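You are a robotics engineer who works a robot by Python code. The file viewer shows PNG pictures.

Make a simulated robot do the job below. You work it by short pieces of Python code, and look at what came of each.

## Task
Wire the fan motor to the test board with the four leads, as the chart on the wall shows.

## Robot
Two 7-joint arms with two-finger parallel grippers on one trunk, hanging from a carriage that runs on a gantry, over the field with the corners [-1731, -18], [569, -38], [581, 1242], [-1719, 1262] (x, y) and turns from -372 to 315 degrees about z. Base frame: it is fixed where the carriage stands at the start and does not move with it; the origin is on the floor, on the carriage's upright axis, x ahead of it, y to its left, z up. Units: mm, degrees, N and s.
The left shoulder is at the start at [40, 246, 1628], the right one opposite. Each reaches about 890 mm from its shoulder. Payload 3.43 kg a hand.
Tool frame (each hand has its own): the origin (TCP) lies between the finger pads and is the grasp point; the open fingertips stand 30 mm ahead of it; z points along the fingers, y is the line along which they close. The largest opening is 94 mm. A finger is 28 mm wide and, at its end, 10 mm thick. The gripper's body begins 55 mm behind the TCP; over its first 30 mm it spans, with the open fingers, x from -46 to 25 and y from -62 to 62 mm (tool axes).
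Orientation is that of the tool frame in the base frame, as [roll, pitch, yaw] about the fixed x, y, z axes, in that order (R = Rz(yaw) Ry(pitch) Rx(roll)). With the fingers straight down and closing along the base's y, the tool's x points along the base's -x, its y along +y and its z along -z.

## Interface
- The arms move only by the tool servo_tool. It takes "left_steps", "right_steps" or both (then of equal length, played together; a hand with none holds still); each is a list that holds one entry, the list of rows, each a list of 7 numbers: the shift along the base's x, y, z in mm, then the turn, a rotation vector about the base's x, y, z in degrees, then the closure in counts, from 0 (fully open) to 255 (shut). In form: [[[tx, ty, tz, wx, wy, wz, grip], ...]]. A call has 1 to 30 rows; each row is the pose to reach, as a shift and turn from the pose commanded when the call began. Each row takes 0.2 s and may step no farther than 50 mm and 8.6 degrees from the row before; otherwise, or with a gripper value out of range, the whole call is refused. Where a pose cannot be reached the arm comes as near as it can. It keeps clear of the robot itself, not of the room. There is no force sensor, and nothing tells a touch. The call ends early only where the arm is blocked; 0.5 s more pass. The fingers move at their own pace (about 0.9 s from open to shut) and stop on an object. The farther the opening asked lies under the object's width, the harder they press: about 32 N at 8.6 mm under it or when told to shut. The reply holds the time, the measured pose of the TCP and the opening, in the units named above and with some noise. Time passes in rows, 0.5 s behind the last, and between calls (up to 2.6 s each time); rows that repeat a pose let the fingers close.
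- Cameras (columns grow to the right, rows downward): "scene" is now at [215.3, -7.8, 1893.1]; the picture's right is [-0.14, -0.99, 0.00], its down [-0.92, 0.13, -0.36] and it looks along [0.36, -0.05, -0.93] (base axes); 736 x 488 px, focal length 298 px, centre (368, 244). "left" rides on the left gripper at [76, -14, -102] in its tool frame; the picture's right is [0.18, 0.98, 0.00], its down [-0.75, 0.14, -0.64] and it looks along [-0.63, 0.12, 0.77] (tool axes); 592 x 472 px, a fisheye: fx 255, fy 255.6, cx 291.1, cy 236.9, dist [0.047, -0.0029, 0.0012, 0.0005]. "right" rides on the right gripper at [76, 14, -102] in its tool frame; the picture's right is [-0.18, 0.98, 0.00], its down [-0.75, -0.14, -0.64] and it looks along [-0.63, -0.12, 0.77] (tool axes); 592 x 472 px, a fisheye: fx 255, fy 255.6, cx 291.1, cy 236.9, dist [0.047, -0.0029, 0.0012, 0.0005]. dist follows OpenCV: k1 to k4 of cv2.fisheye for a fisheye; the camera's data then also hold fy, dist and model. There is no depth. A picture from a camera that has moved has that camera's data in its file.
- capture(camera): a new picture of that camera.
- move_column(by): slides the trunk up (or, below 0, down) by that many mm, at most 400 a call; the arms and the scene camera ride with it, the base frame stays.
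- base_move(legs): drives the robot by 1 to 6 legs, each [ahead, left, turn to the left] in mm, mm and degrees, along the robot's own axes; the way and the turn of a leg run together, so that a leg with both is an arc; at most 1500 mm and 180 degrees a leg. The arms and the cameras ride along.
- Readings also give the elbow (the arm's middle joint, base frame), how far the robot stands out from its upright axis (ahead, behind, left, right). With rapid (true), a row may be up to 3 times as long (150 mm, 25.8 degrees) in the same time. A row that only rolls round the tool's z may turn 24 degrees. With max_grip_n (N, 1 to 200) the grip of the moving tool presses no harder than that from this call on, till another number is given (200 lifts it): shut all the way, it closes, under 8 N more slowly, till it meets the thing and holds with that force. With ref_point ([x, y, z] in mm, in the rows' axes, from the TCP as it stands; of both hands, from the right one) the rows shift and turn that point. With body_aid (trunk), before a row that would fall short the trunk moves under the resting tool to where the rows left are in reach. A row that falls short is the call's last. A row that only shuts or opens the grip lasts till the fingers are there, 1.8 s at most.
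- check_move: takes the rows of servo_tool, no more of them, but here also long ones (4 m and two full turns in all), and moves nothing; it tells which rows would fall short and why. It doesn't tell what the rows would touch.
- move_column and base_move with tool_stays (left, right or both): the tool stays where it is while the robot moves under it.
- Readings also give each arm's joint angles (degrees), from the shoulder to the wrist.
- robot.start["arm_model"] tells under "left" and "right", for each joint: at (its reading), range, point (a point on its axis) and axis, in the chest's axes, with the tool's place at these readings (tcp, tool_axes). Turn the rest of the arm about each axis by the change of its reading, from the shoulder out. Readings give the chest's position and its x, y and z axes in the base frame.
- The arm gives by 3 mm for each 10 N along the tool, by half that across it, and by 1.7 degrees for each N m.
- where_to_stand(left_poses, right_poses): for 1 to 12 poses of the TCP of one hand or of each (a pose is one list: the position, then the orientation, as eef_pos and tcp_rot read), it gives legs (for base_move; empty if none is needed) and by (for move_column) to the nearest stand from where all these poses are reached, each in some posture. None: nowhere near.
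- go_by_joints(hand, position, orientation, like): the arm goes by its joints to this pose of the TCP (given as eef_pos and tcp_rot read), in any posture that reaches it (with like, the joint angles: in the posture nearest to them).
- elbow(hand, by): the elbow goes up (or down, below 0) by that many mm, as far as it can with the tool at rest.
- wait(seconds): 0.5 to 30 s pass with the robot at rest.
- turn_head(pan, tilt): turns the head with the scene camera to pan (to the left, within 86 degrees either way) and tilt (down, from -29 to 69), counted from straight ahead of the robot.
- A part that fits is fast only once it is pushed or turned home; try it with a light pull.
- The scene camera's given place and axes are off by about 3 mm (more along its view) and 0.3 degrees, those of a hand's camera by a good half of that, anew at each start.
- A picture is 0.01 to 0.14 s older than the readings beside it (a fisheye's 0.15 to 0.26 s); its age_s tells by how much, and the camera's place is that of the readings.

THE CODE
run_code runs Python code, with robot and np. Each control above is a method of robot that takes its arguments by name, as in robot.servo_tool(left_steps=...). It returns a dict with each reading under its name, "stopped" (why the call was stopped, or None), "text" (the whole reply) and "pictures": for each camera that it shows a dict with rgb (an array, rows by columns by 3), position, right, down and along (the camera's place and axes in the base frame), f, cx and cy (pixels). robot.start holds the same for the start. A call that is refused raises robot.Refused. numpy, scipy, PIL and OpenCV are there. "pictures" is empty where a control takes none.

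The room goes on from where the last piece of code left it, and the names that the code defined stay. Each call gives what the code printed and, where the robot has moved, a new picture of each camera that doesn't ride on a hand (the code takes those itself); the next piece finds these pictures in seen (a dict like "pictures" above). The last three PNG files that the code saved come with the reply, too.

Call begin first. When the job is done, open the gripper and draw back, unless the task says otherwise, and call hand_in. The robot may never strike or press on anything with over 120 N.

Request:
begin()

```text
The code runs in /workdir/runs/start0.
clock: 0.0
left_eef_pos: [549.7, 120.3, 1149.4]
left_tcp_rot: [180.0, 0.0, 179.9]
left_grip_width: 94.0
left_joint angles: [22.7, -5.4, -13.1, 73.1, 1.3, -96.5, 12.9]
left_elbow: [200.2, 207.1, 1331.0]
right_eef_pos: [556.2, -301.8, 1205.6]
right_tcp_rot: [-179.9, 0.1, -179.9]
right_grip_width: 94.0
right_joint angles: [29.4, -3.9, 24.9, 75.6, -54.3, -108.8, 32.4]
right_elbow: [232.1, -233.2, 1348.1]
trunk travel left (down, up): [-781.0, 0.0]
robot x, y, heading: [1.6, -0.7, -0.1]
stands out: [611.0, 94.0, 309.0, 399.0]
chest position: [0.4, -1.4, 1628.5]
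chest axes: [[1.0, 0.0, 0.0], [0.0, 1.0, 0.0], [0.0, 0.0, 1.0]]
head pan, tilt: [-8.0, 68.8]
at 0 s; pictures: scene
```

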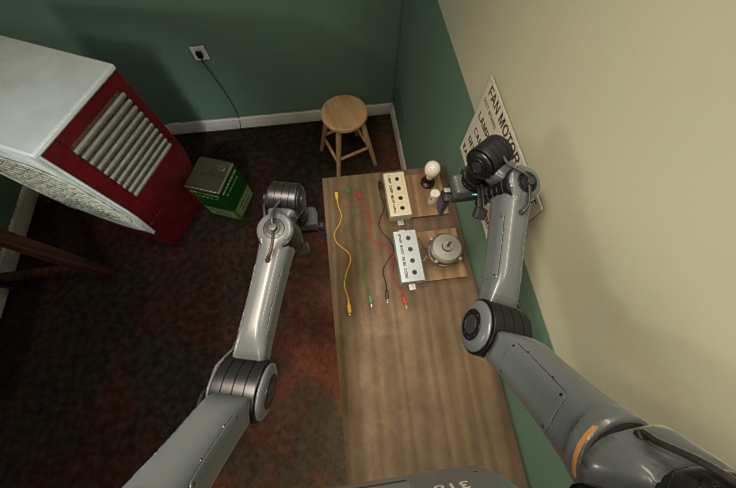

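```python
import numpy as np, cv2, json
from PIL import Image
print(robot.start.keys())
print(json.dumps(robot.start['arm_model'],default=lambda o: np.asarray(o).tolist()))
def save(p,name,scale=2):
    im=Image.fromarray(np.asarray(p['rgb']).astype(np.uint8))
    if scale!=1: im=im.resize((int(im.width*scale),int(im.height*scale)),Image.LANCZOS)
    im.save(name)
P={}
for c in ['scene','left','right']:
    r=robot.capture(camera=c)
    p=r['pictures'][c]; P[c]=p
    print(c,{k:v for k,v in p.items() if k!='rgb'})
    save(p,c+'.png')
print(r.keys())
```

```text
dict_keys(['stopped', 'text', 'clock', 'left_eef_pos', 'left_tcp_rot', 'left_grip_width', 'left_joint angles', 'left_elbow', 'right_eef_pos', 'right_tcp_rot', 'right_grip_width', 'right_joint angles', 'right_elbow', 'trunk travel left (down, up)', 'robot x, y, heading', 'stands out', 'chest position', 'chest axes', 'head pan, tilt', 'pictures', 'arm_model'])
{"left": {"at": [22.72, -5.44, -13.1, 73.13, 1.25, -96.46, 12.92], "range": [[-66.0, 170.0], [-23.0, 147.0], [-147.0, 147.0], [2.0, 144.0], [-84.0, 84.0], [-115.0, 115.0], [-172.0, 172.0]], "point": [[40.0, 173.2, 0.0], [40.0, 246.2, 0.0], [79.1, 236.6, -93.3], [198.1, 207.0, -298.7], [474.2, 137.4, -297.9], [549.9, 120.0, -289.1], [549.9, 120.0, -344.1]], "axis": [[0.0, -1.0, 0.0], [0.9224, 0.0, 0.3863], [-0.3845, 0.0947, 0.9182], [-0.2447, -0.9696, -0.0024], [-0.1097, 0.0252, 0.9936], [-0.2236, -0.9747, 0.0], [-0.0001, 0.0, 1.0]], "slides": [false, false, false, false, false, false, false], "tcp": [549.9, 120.0, -479.1], "tool_axes": [[-1.0, -0.0001, -0.0001], [-0.0001, 1.0, 0.0], [0.0001, 0.0, -1.0]]}, "right": {"at": [29.4, -3.94, 24.88, 75.58, -54.27, -108.79, 32.37], "range": [[-66.0, 170.0], [-23.0, 147.0], [-147.0, 147.0], [2.0, 144.0], [-84.0, 84.0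], [-115.0, 115.0], [-172.0, 172.0]], "point": [[40.0, -173.2, 0.0], [40.0, -246.2, 0.0], [89.8, -239.2, -88.3], [231.1, -236.0, -281.3], [494.7, -340.9, -257.0], [557.2, -301.2, -231.7], [557.3, -301.3, -286.7]], "axis": [[0.0, -1.0, 0.0], [-0.8712, 0.0, -0.4909], [0.4898, 0.0687, -0.8691], [-0.3359, -0.9051, -0.2608], [0.2739, 0.171, -0.9464], [0.5354, -0.8446, 0.0023], [0.002, -0.0015, -1.0]], "slides": [false, false, false, false, false, false, false], "tcp": [557.5, -301.5, -421.7], "tool_axes": [[-1.0, -0.0001, -0.002], [-0.0001, 1.0, -0.0015], [0.002, -0.0015, -1.0]]}}
scene {'position': array([ 215.3,   -7.8, 1893.1]), 'right': array([-0.1389, -0.9903,  0.    ]), 'down': array([-0.923 ,  0.1294, -0.3624]), 'along': array([ 0.3588, -0.0503, -0.932 ]), 'f': 298.4, 'cx': 368.0, 'cy': 244.0, 'age_s': 0.025}
left {'position': array([ 473.7,  103.8, 1250. ]), 'right': array([-1.836e-01,  9.830e-01,  6.000e-04]), 'down': array([0.7542, 0.1406, 0.6414]), 'along': array([ 0.6304,  0.1182, -0.7672]), 'f': 255.0, 'cx': 291.1, 'cy': 236.9, 'fy': 255.6, 'dist': array([ 0.047 , -0.0029,  0.0012,  0.0005]), 'model': 'fisheye', 'age_s': 0.185}
right {'position': array([ 480.2, -286.6, 1309.1]), 'right': array([ 1.836e-01,  9.830e-01, -1.000e-04]), 'down': array([ 0.751 , -0.1402,  0.6453]), 'along': array([ 0.6342, -0.1186, -0.764 ]), 'f': 255.0, 'cx': 291.1, 'cy': 236.9, 'fy': 255.6, 'dist': array([ 0.047 , -0.0029,  0.0012,  0.0005]), 'model': 'fisheye', 'age_s': 0.245}
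dict_keys(['stopped', 'text', 'taken', 'pictures'])
at 0 s; pictures: scene.png, left.png, right.png
```

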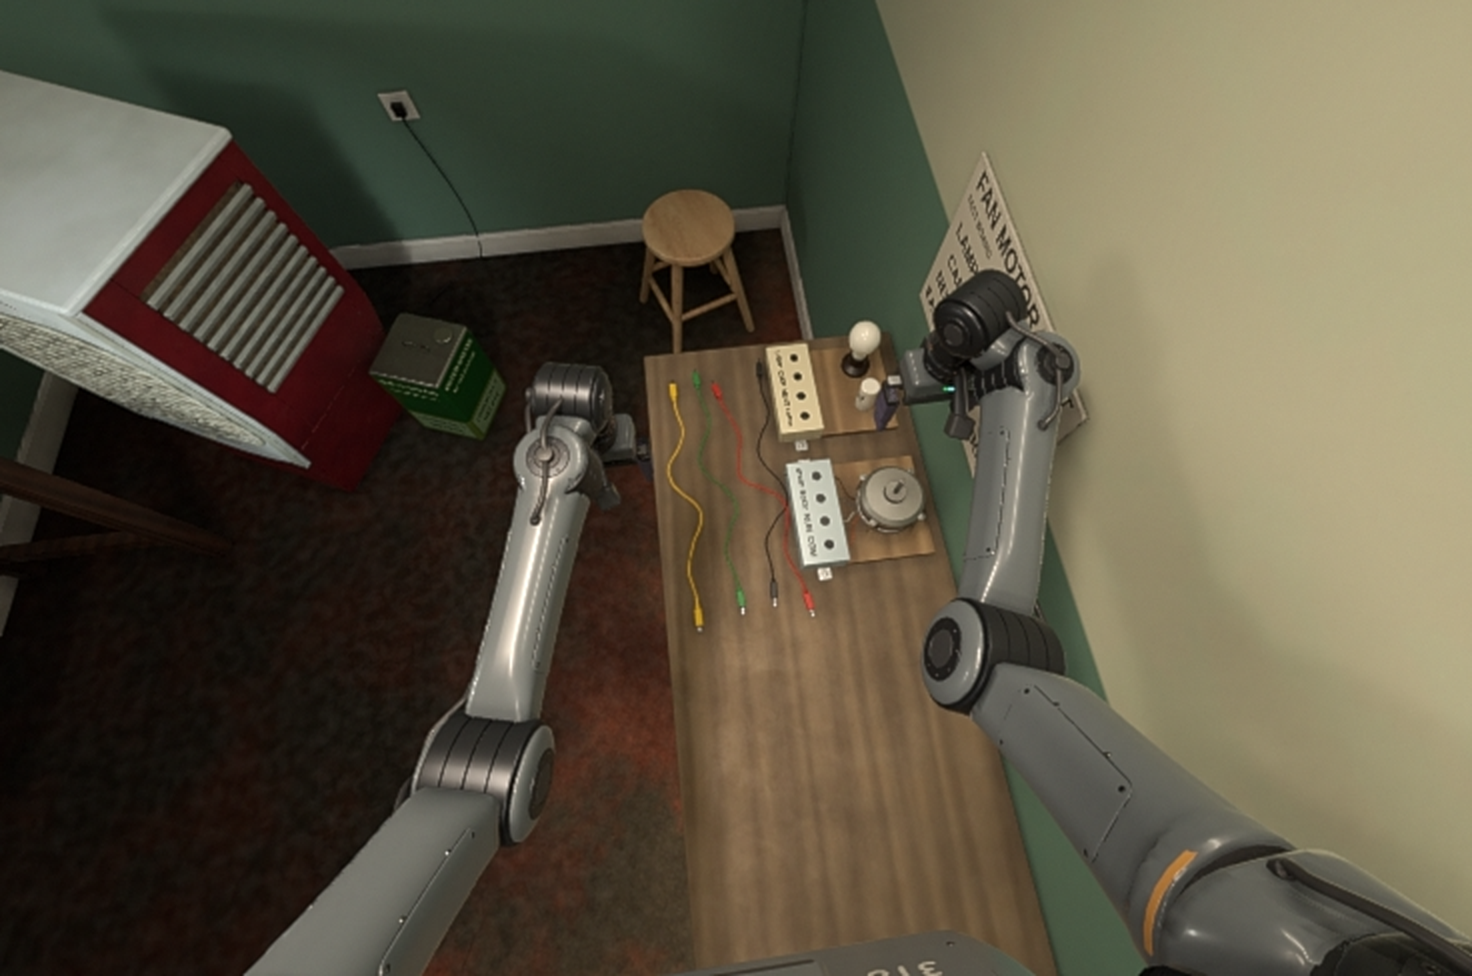

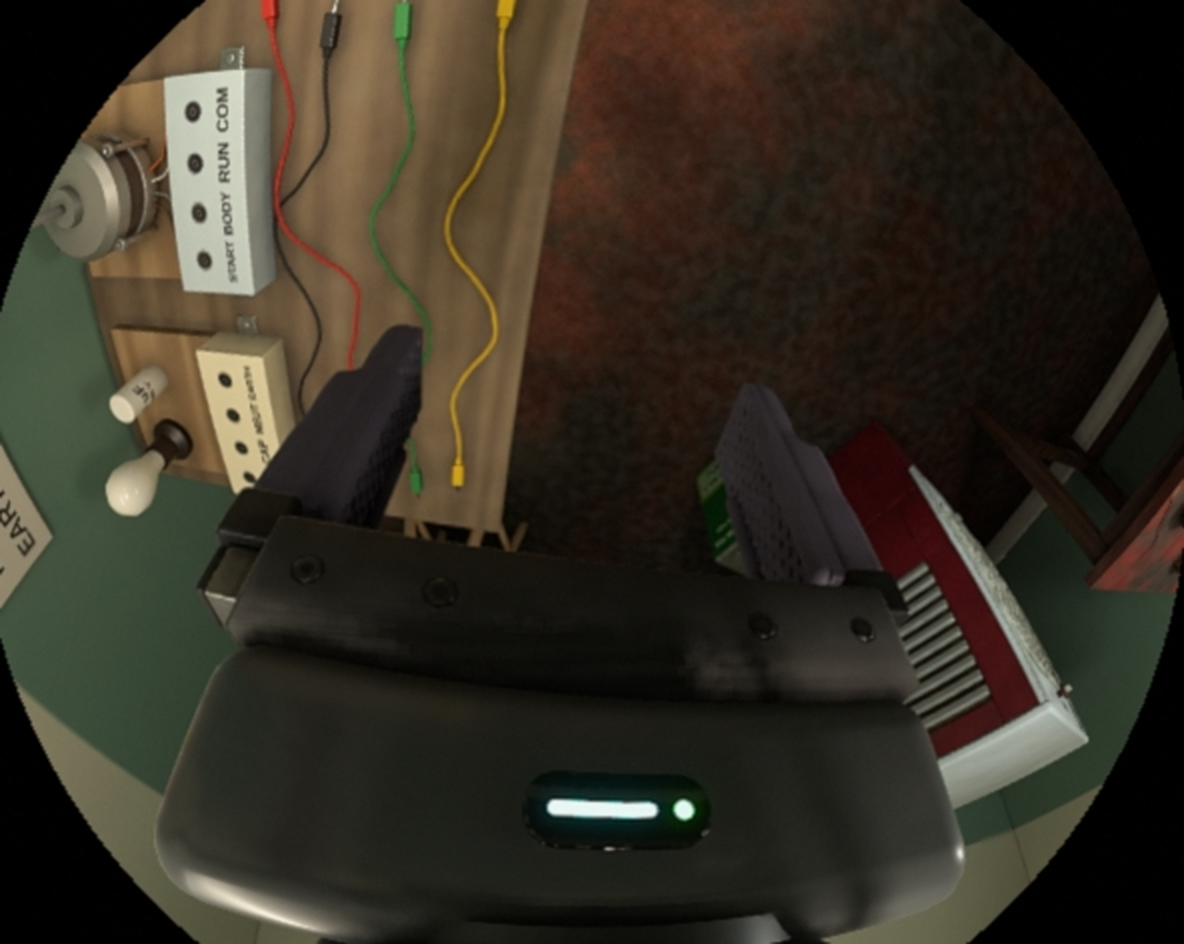

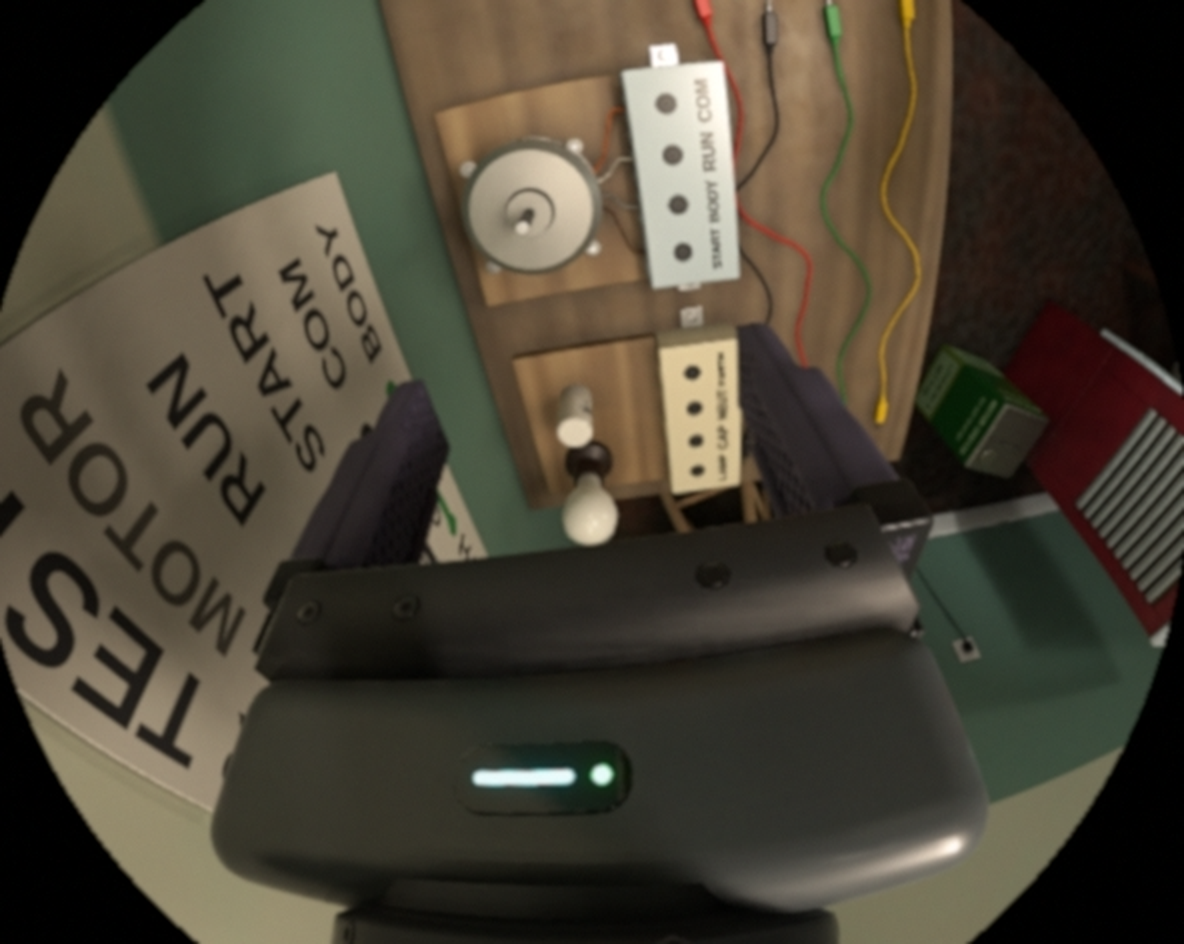

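```python
from scipy.spatial.transform import Rotation as Rot
from scipy.optimize import least_squares
def ray(p,u,v):
    if p.get('model')=='fisheye':
        x=(u-p['cx'])/p['f']; y=(v-p['cy'])/p['fy']
        rd=np.hypot(x,y); th=rd; k=p['dist']
        for _ in range(20):
            f=th*(1+k[0]*th**2+k[1]*th**4+k[2]*th**6+k[3]*th**8)-rd
            df=1+3*k[0]*th**2+5*k[1]*th**4+7*k[2]*th**6+9*k[3]*th**8
            th-=f/df
        s=np.sin(th)/max(rd,1e-12)
        d=np.array([x*s,y*s,np.cos(th)])
    else:
        d=np.array([(u-p['cx'])/p['f'],(v-p['cy'])/p['f'],1.]); d/=np.linalg.norm(d)
    w=d[0]*np.array(p['right'])+d[1]*np.array(p['down'])+d[2]*np.array(p['along'])
    return np.array(p['position'],float),w/np.linalg.norm(w)
def proj(p,X):
    X=np.asarray(X,float); D=X-np.array(p['position'])
    x=D@np.array(p['right']); y=D@np.array(p['down']); z=D@np.array(p['along'])
    if p.get('model')=='fisheye':
        r=np.hypot(x,y); th=np.arctan2(r,z); k=p['dist']
        rd=th*(1+k[0]*th**2+k[1]*th**4+k[2]*th**6+k[3]*th**8)
        s=rd/np.maximum(r,1e-9)
        return np.stack([p['cx']+p['f']*x*s,p['cy']+p['fy']*y*s],-1)
    return np.stack([p['cx']+p['f']*x/z,p['cy']+p['f']*y/z],-1)
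def tri(obs):
    A=np.zeros((3,3));b=np.zeros(3)
    for p,u,v in obs:
        o,d=ray(p,u,v); M=np.eye(3)-np.outer(d,d); A+=M; b+=M@o
    X=np.linalg.solve(A,b)
    return X,[np.round(proj(p,X)-[u,v],1).tolist() for p,u,v in obs]
def onz(p,u,v,z):
    o,d=ray(p,u,v); return o+d*(z-o[2])/d[2]
np.set_printoptions(precision=1,suppress=True)
S,L,R=P['scene'],P['left'],P['right']
def h(*a): return [(p,u/2-.25,v/2-.25) for p,u,v in a]
print('COM',tri(h((S,829,544),(L,193,111),(R,666,103))))
print('START',tri(h((S,816,476),(L,204,260),(R,683,252))))
print('EARTH',tri(h((S,805,416),(L,225,380),(R,692,373))))
print('yellow far',tri(h((S,673,392),(L,458,474),(R,881,410))))
print('green near',tri(h((S,741,598),(L,402,22),(R,834,22))))
print('bulb',tri(h((S,864,338),(L,132,487),(R,590,518))))
print('chart corner',tri(h((S,920,295),(L,52,538))))
print('shaft',tri(h((S,899,487),(R,523,227))))
for n,(u,v) in dict(tc1=(644,356),tc2=(891,333),t3=(695,970),t4=(1055,970)).items(): print(n,onz(S,u/2,v/2,780))
for n,(u,v) in dict(fl=(783,228),fl2=(500,253),fl3=(805,338)).items(): print(n,onz(S,u/2,v/2,0))
```

```text
COM (array([ 486.8, -217.2,  845.1]), [[0.4, 0.3], [0.1, 0.7], [0.7, -0.0]])
START (array([ 621.1, -218.7,  845.8]), [[0.4, 0.4], [0.3, 0.7], [0.5, 0.0]])
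EARTH (array([ 751.1, -220.9,  844.7]), [[0.3, 0.3], [0.2, 0.5], [0.2, -0.0]])
yellow far (array([862.9,  32.7, 807.8]), [[0.5, 0.4], [0.7, 0.1], [0.1, 0.6]])
green near (array([418.9, -46.4, 809.4]), [[0.5, 0.2], [0.4, 0.6], [0.6, -0.1]])
bulb (array([ 868.1, -351.4,  914.1]), [[0.2, 0.3], [0.2, 1.5], [-0.2, -1.0]])
chart corner (array([ 895.5, -447.1,  991.5]), [[0.1, 0.2], [0.1, 0.3]])
shaft (array([ 562.4, -350.8,  895. ]), [[-0.1, -0.1], [-0.3, -0.3]])
tc1 [978.9  88.6 780. ]
tc2 [ 962.5 -461.   780. ]
t3 [-127.4  103.3  780. ]
t4 [-203.6 -439.6  780. ]
fl [2049.4 -459.4    0. ]
fl2 [2079.3  688.6    0. ]
fl3 [1509.2 -452.     0. ]
at 0 s; pictures: none, as the robot has not moved
```

```python
r=robot.base_move(legs=[[0,480,0],[0,0,-90],[0,550,0]])
print(r['text'])
r=robot.turn_head(pan=5,tilt=48)
print(r['text'])
p=robot.capture(camera='scene')['pictures']['scene']; S2=p
save(p,'scene.png')
```

```text
clock: 9.7
left_eef_pos: [642.9, -89.7, 1148.2]
left_tcp_rot: [-180.0, 0.0, 87.8]
left_grip_width: 94.0
left_joint angles: [22.7, -5.4, -13.1, 73.1, 1.3, -96.5, 12.9]
left_elbow: [743.9, 258.1, 1328.3]
right_eef_pos: [221.9, -81.5, 1207.1]
right_tcp_rot: [-179.8, 0.2, 87.6]
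right_grip_width: 94.0
right_joint angles: [29.4, -3.9, 24.9, 75.6, -54.3, -108.8, 32.4]
right_elbow: [305.3, 244.6, 1346.6]
trunk travel left (down, up): [-781.0, 0.0]
robot x, y, heading: [548.3, 464.8, -92.4]
stands out: [610.0, 94.0, 309.0, 399.0]
chest position: [546.2, 463.7, 1627.9]
chest axes: [[-0.0403, -0.9992, 0.0], [0.9992, -0.0403, 0.0001], [-0.0001, 0.0, 1.0]]
head pan, tilt: [-8.0, 68.8]
clock: 11.0
left_eef_pos: [643.4, -89.8, 1148.2]
left_tcp_rot: [-180.0, 0.0, 87.8]
left_grip_width: 94.0
left_joint angles: [22.7, -5.4, -13.1, 73.1, 1.3, -96.5, 12.9]
left_elbow: [745.3, 258.7, 1329.3]
right_eef_pos: [222.4, -81.5, 1207.1]
right_tcp_rot: [-179.8, 0.2, 87.6]
right_grip_width: 94.0
right_joint angles: [29.4, -3.9, 24.9, 75.6, -54.3, -108.8, 32.4]
right_elbow: [300.3, 244.4, 1345.4]
trunk travel left (down, up): [-781.0, 0.0]
robot x, y, heading: [548.8, 464.8, -92.4]
stands out: [611.0, 94.0, 309.0, 399.0]
chest position: [546.6, 463.7, 1627.9]
chest axes: [[-0.0404, -0.9992, 0.0], [0.9992, -0.0404, 0.0], [0.0, 0.0, 1.0]]
head pan, tilt: [5.1, 48.0]
at 11 s; pictures: scene, scene.png
```

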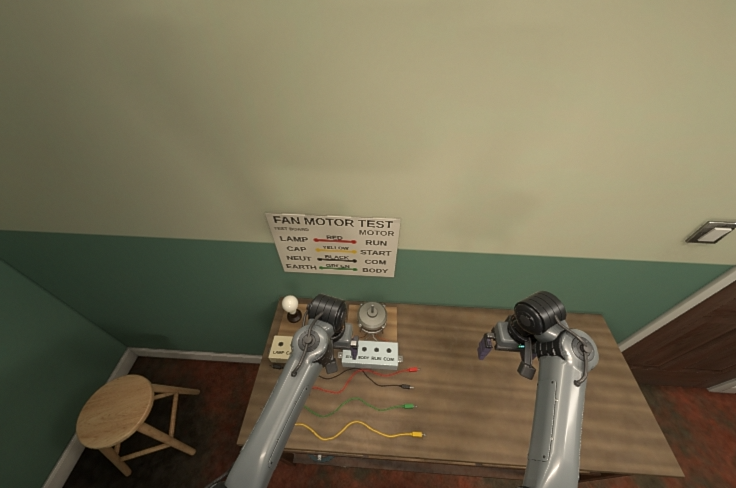

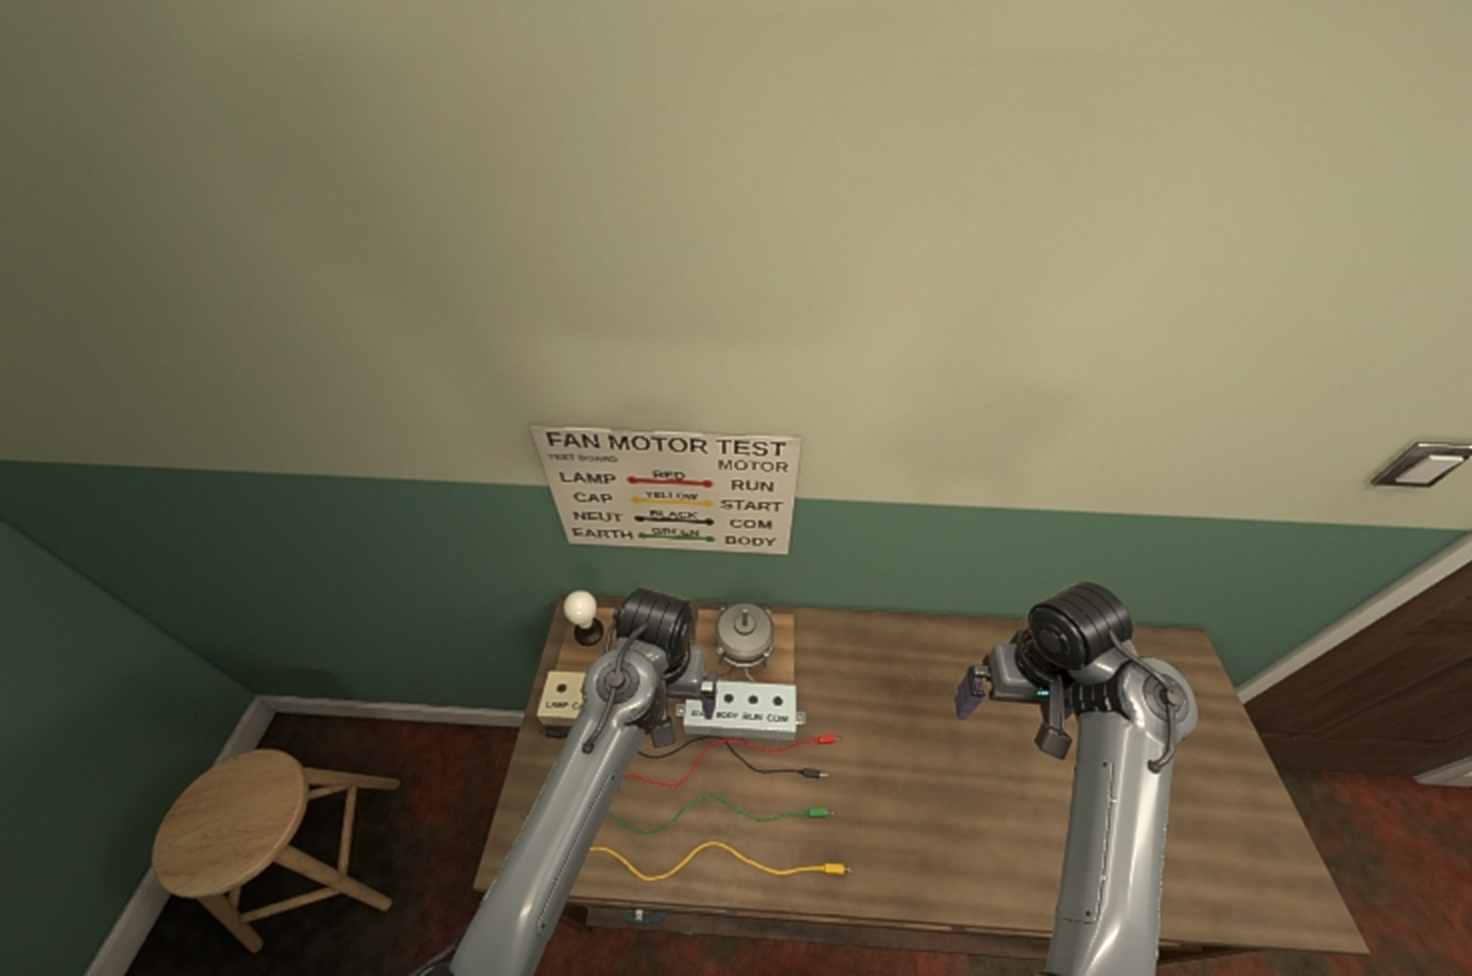

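```python
save({'rgb':S2['rgb'][205:285,255:410]},'chart.png',7)
ST={'r':r}; GR={'left':0,'right':0}
def upd(r):
    if 'left_eef_pos' in r: ST['r']=r
    if r.get('stopped'): print('STOPPED:',r['stopped'])
    return r
def pose(hand):
    r=ST['r']; return np.array(r[hand+'_eef_pos'],float),Rot.from_euler('xyz',r[hand+'_tcp_rot'],degrees=True).as_matrix()
def eul(Rm): return Rot.from_matrix(Rm).as_euler('xyz',degrees=True)
def mkR(z,x):
    z=np.array(z,float);z/=np.linalg.norm(z);x=np.array(x,float);x=x-z*(x@z);x/=np.linalg.norm(x)
    return np.stack([x,np.cross(z,x),z],1)
def rv(v): return Rot.from_rotvec(np.radians(np.array(v,float))).as_matrix()
def rows_to(hand,pos=None,Rm=None,step=30,astep=7,n=None):
    p0,R0=pose(hand)
    d=np.zeros(3) if pos is None else np.array(pos,float)-p0
    w=np.zeros(3) if Rm is None else np.degrees(Rot.from_matrix(Rm@R0.T).as_rotvec())
    if n is None: n=int(max(1,np.ceil(np.linalg.norm(d)/step),np.ceil(np.linalg.norm(w)/astep)))
    return [list(d*i/n)+list(w*i/n)+[GR[hand]] for i in range(1,n+1)]
def servo(hand,rows,**k):
    rows=[[float(x) for x in q] for q in rows]
    return upd(robot.servo_tool(**{hand+'_steps':[rows]},**k))
def check(hand,pos=None,Rm=None):
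    rows=[[float(x) for x in q] for q in rows_to(hand,pos,Rm,n=12)]
    return robot.check_move(**{hand+'_steps':[rows]})['text']
def goto(hand,pos=None,Rm=None,step=30,astep=7,**k):
    for it in range(4):
        rows=rows_to(hand,pos,Rm,step,astep)
        r=servo(hand,rows[:30],**k)
        if r['stopped'] or len(rows)<=30: break
    p,Rr=pose(hand)
    e=0 if pos is None else np.linalg.norm(p-pos); ea=0 if Rm is None else np.degrees(Rot.from_matrix(Rm@Rr.T).magnitude())
    if e>2 or ea>1: print('!! off by',round(e,1),round(ea,1)); print(r['text'])
    return r
def show(hand):
    r=ST['r']; print(hand,r[hand+'_eef_pos'],r[hand+'_tcp_rot'],'w',r[hand+'_grip_width'],'j',r[hand+'_joint angles'],'el',r[hand+'_elbow'])
def cap(c,name=None,scale=2):
    p=robot.capture(camera=c)['pictures'][c]
    if name: save(p,name,scale)
    return p
Rdown=mkR([0,0,-1],[0,1,0])
r=upd(robot.move_column(by=-150)); print(r['text'])
print(check('left',[830,-100,960],Rdown)); print(check('right',[440,-100,960],Rdown))
```

```text
clock: 13.4
left_eef_pos: [644.6, -90.1, 998.5]
left_tcp_rot: [-180.0, 0.0, 87.8]
left_grip_width: 94.0
left_joint angles: [22.7, -5.4, -13.4, 73.1, 2.3, -96.4, 12.1]
left_elbow: [745.3, 257.5, 1179.7]
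right_eef_pos: [222.5, -80.3, 1057.3]
right_tcp_rot: [-179.8, 0.2, 87.6]
right_grip_width: 94.0
right_joint angles: [29.3, -3.9, 24.7, 75.8, -53.8, -108.7, 32.0]
right_elbow: [299.8, 241.9, 1197.5]
trunk travel left (down, up): [-631.0, 150.0]
robot x, y, heading: [548.8, 464.8, -92.4]
stands out: [610.0, 94.0, 309.0, 398.0]
chest position: [547.0, 463.7, 1479.0]
chest axes: [[-0.0404, -0.9992, 0.0001], [0.9992, -0.0404, -0.0001], [0.0001, 0.0001, 1.0]]
head pan, tilt: [5.1, 48.0]
every row is in reach
every row is in reach
at 13 s; pictures: scene, chart.png
```

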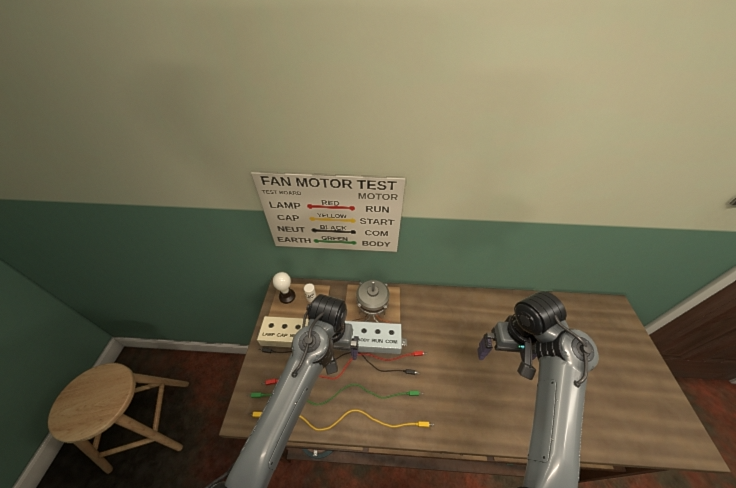

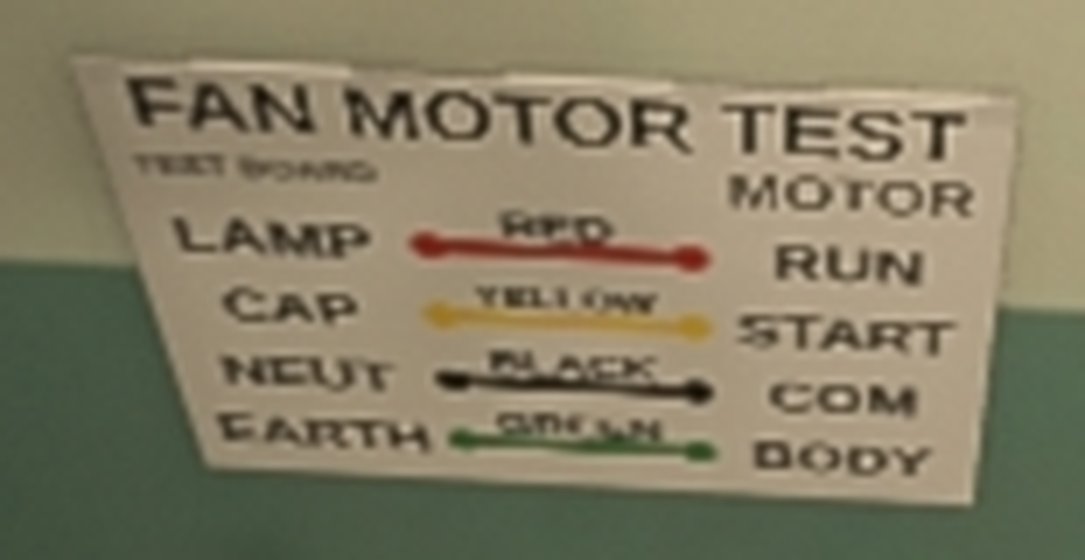

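```python
r=upd(robot.turn_head(pan=12,tilt=62))
V=[]
Rs=rv([15,0,0])@Rdown
print(Rs)
for i,pos in enumerate([[850,-10,920],[850,-130,930],[760,-170,930]]):
    goto('left',pos,Rs); upd(robot.wait(seconds=0.5)); show('left')
    V.append(cap('left',f'v{i}.png'))
```

```text
[[ 0.   1.   0. ]
 [ 1.   0.   0.3]
 [ 0.3  0.  -1. ]]
left [850.1, -10.4, 920.0] [179.9, -15.0, 89.9] w 94.0 j [14.9, 3.5, 8.5, 70.7, -3.6, -100.9, -3.4] el [811.4, 299.3, 1162.8]
!! off by 3.1 0.2
clock: 18.5
left_eef_pos: [851.7, -129.9, 932.6]
left_tcp_rot: [179.9, -15.1, 89.9]
left_grip_width: 94.0
left_joint angles: [46.9, 6.4, 3.7, 22.4, -2.0, -84.7, -3.3]
left_elbow: [819.6, 146.3, 1266.9]
right_eef_pos: [221.7, -81.7, 1056.1]
right_tcp_rot: [-179.8, 0.2, 87.6]
right_grip_width: 94.0
right_joint angles: [29.3, -3.8, 24.6, 75.6, -53.7, -108.6, 32.1]
right_elbow: [299.8, 241.9, 1197.5]
left joints allow a turn about the tool's z of: [180.0, -190.0]
trunk travel left (down, up): [-631.0, 150.0]
robot x, y, heading: [548.8, 464.8, -92.4]
stands out: [682.0, 94.0, 390.0, 398.0]
chest position: [547.1, 464.0, 1478.9]
chest axes: [[-0.0402, -0.9992, -0.0003], [0.9992, -0.0402, 0.0], [0.0, -0.0003, 1.0]]
head pan, tilt: [11.9, 61.9]
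left [851.5, -130.1, 932.3] [179.9, -15.0, 89.9] w 94.0 j [46.6, 6.4, 3.8, 22.8, -2.0, -84.7, -3.3] el [821.1, 149.2, 1268.8]
!! off by 81.4 0.2
clock: 19.7
left_eef_pos: [834.2, -136.6, 931.9]
left_tcp_rot: [179.9, -14.9, 89.9]
left_grip_width: 94.0
left_joint angles: [51.2, 5.1, 2.7, 14.7, -0.6, -81.0, -3.1]
left_elbow: [811.5, 131.7, 1289.5]
left hand out of reach, approached as far as the arm can: row 1 (row 1: the arm is stretched; short by 7.0 mm and 0.0 degrees)
right_eef_pos: [221.7, -82.3, 1056.5]
right_tcp_rot: [-179.8, 0.2, 87.6]
right_grip_width: 94.0
right_joint angles: [29.3, -3.9, 24.7, 75.7, -53.7, -108.8, 31.9]
right_elbow: [300.7, 243.7, 1194.7]
left joints allow a turn about the tool's z of: [180.0, -180.0]
trunk travel left (down, up): [-631.0, 150.0]
robot x, y, heading: [548.8, 464.8, -92.4]
stands out: [689.0, 94.0, 374.0, 398.0]
chest position: [546.5, 464.3, 1476.6]
chest axes: [[-0.0403, -0.9992, 0.0003], [0.9992, -0.0403, 0.0], [0.0, 0.0003, 1.0]]
head pan, tilt: [11.9, 61.9]
left [834.3, -136.3, 931.7] [179.9, -14.9, 89.9] w 94.0 j [51.2, 5.2, 2.7, 14.7, -0.6, -81.0, -3.1] el [812.4, 130.5, 1290.3]
at 20 s; pictures: scene, v0.png, v1.png, v2.png
```

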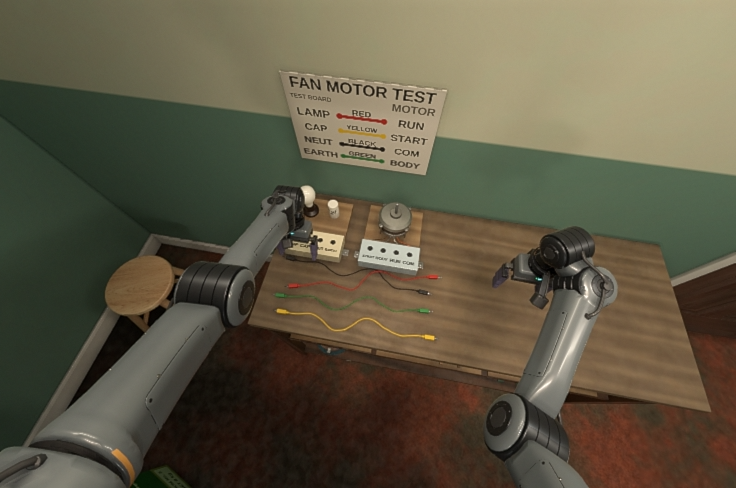

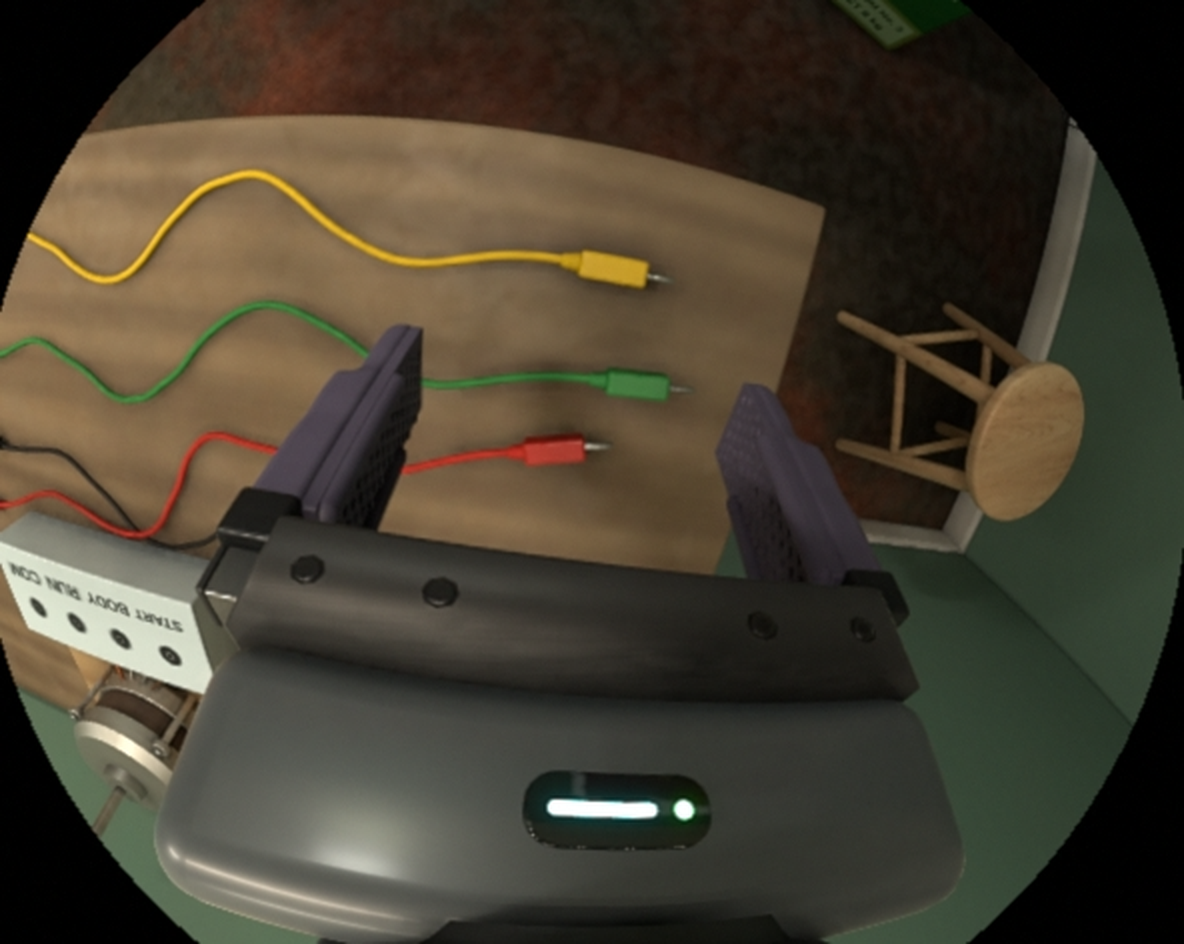

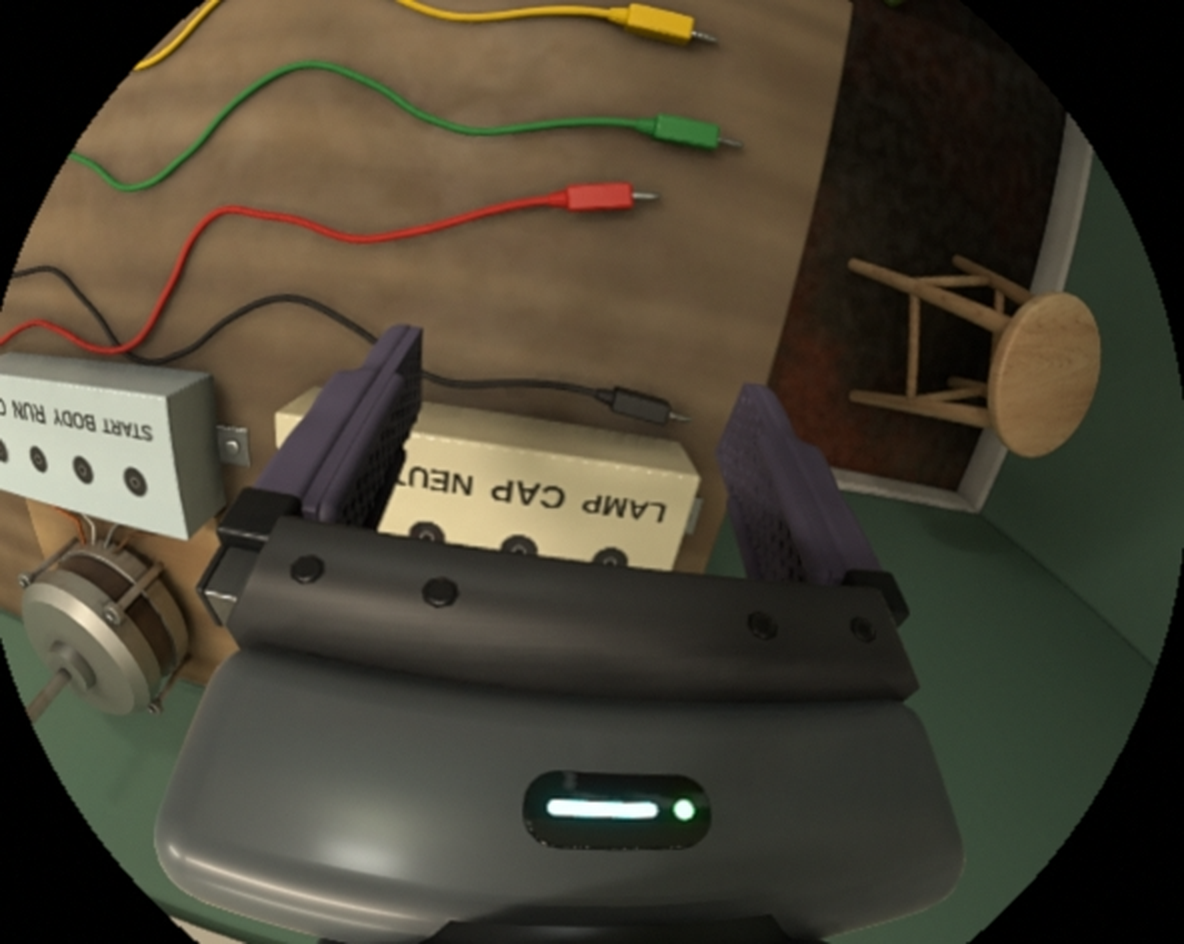

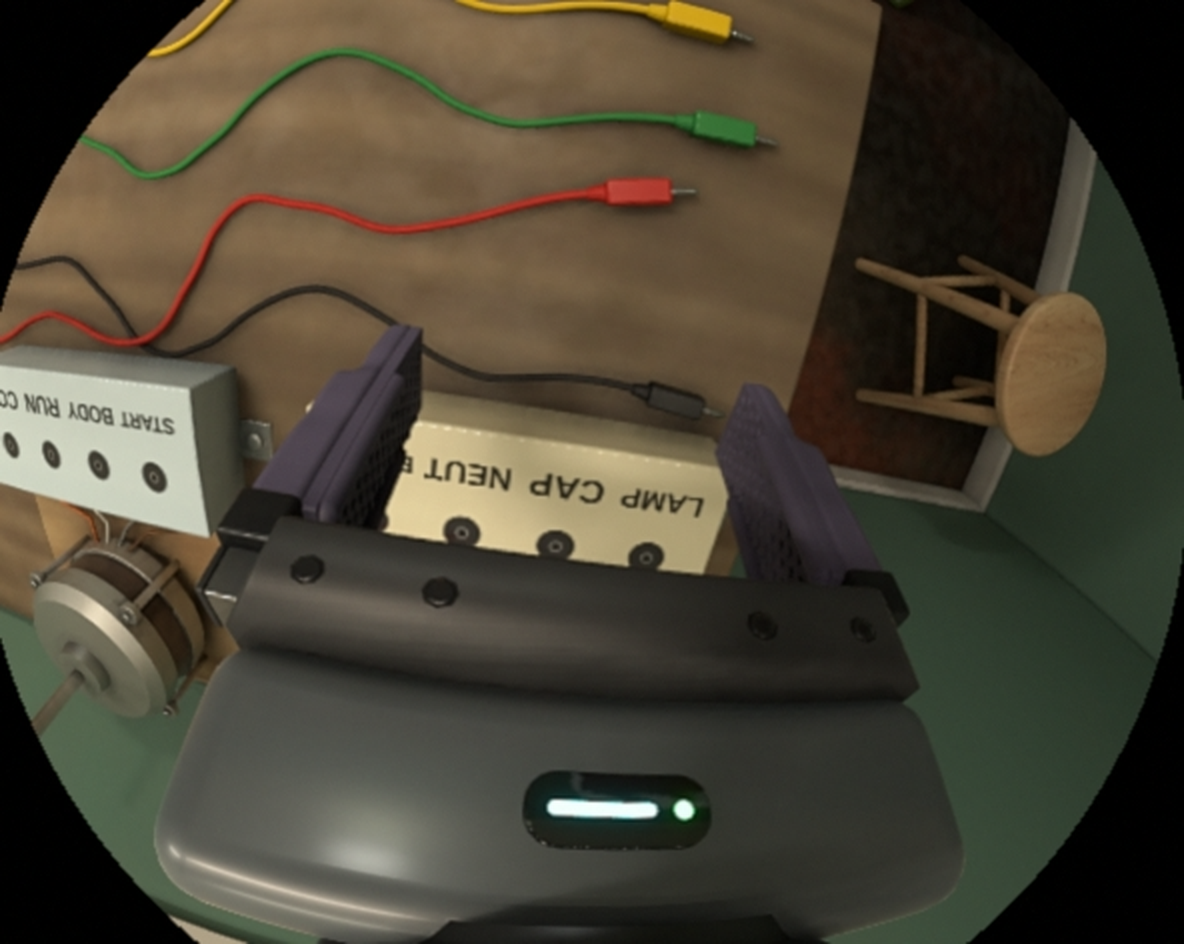

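```python
goto('left',[834,-60,960],Rs)
r=upd(robot.move_column(by=-110,tool_stays='both'))
r=upd(robot.base_move(legs=[[110,15,2.4]])); print(r['text'])
for i,pos in enumerate([[820,-230,940],[660,-220,940],[550,-220,940]]):
    t=check('left',pos,Rs); print(t)
    if 'every row' not in t: break
    goto('left',pos,Rs); upd(robot.wait(seconds=0.5)); show('left')
    V.append(cap('left',f'v{i}.png'))
```

```text
!! off by 3.1 0.4
clock: 22.2
left_eef_pos: [830.9, -59.5, 960.1]
left_tcp_rot: [-179.6, -15.1, 90.1]
left_grip_width: 94.0
left_joint angles: [37.5, 6.7, 20.1, 39.4, -81.6, -100.9, 66.3]
left_elbow: [832.5, 185.5, 1229.1]
right_eef_pos: [222.1, -81.8, 1056.1]
right_tcp_rot: [-179.8, 0.2, 87.6]
right_grip_width: 94.0
right_joint angles: [29.3, -3.9, 24.7, 75.6, -53.8, -108.7, 32.0]
right_elbow: [299.2, 242.4, 1191.5]
left joints allow a turn about the tool's z of: [240.0, -250.0]
trunk travel left (down, up): [-631.0, 150.0]
robot x, y, heading: [548.8, 464.8, -92.4]
stands out: [620.0, 94.0, 435.0, 398.0]
chest position: [546.8, 464.5, 1477.1]
chest axes: [[-0.0402, -0.9992, 0.0], [0.9992, -0.0402, 0.0003], [-0.0003, 0.0, 1.0]]
head pan, tilt: [11.9, 61.9]
clock: 24.7
left_eef_pos: [866.3, -154.5, 960.6]
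left_tcp_rot: [-179.6, -15.1, 92.7]
left_grip_width: 94.0
left_joint angles: [37.6, 6.0, 21.9, 39.8, -82.6, -102.8, 66.6]
left_elbow: [852.4, 87.7, 1229.0]
right_eef_pos: [259.6, -202.7, 1056.9]
right_tcp_rot: [-179.9, 0.2, 90.0]
right_grip_width: 94.0
right_joint angles: [29.5, -4.2, 25.0, 76.0, -53.8, -109.3, 31.7]
right_elbow: [321.8, 124.1, 1194.6]
trunk travel left (down, up): [-628.0, 153.0]
robot x, y, heading: [563.6, 356.0, -89.9]
stands out: [620.0, 94.0, 435.0, 398.0]
chest position: [559.2, 354.2, 1475.2]
chest axes: [[0.0023, -1.0, -0.0002], [1.0, 0.0023, 0.0], [0.0, -0.0002, 1.0]]
head pan, tilt: [11.9, 61.9]
every row is in reach
left [820.7, -231.4, 940.0] [-179.9, -14.9, 90.0] w 94.0 j [52.9, 5.0, -3.9, 13.3, -32.5, -79.5, 28.8] el [834.4, 29.4, 1294.7]
every row is in reach
left [658.9, -219.5, 939.8] [-179.9, -14.9, 89.9] w 94.0 j [50.8, -9.2, -7.1, 16.1, -19.4, -81.6, 30.5] el [746.0, 37.6, 1289.5]
left hand would fall short: row 4, 5, 6, 7, 8, 9, 10, 11, 12 (row 4: the arm is stretched; short by 10.0 mm and 0.0 degrees; the last pose is in reach with the trunk moved by -100.0 mm; with body_aid the robot looks for a place from which the rows are in reach)
at 29 s; pictures: scene, v0.png, v1.png
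```

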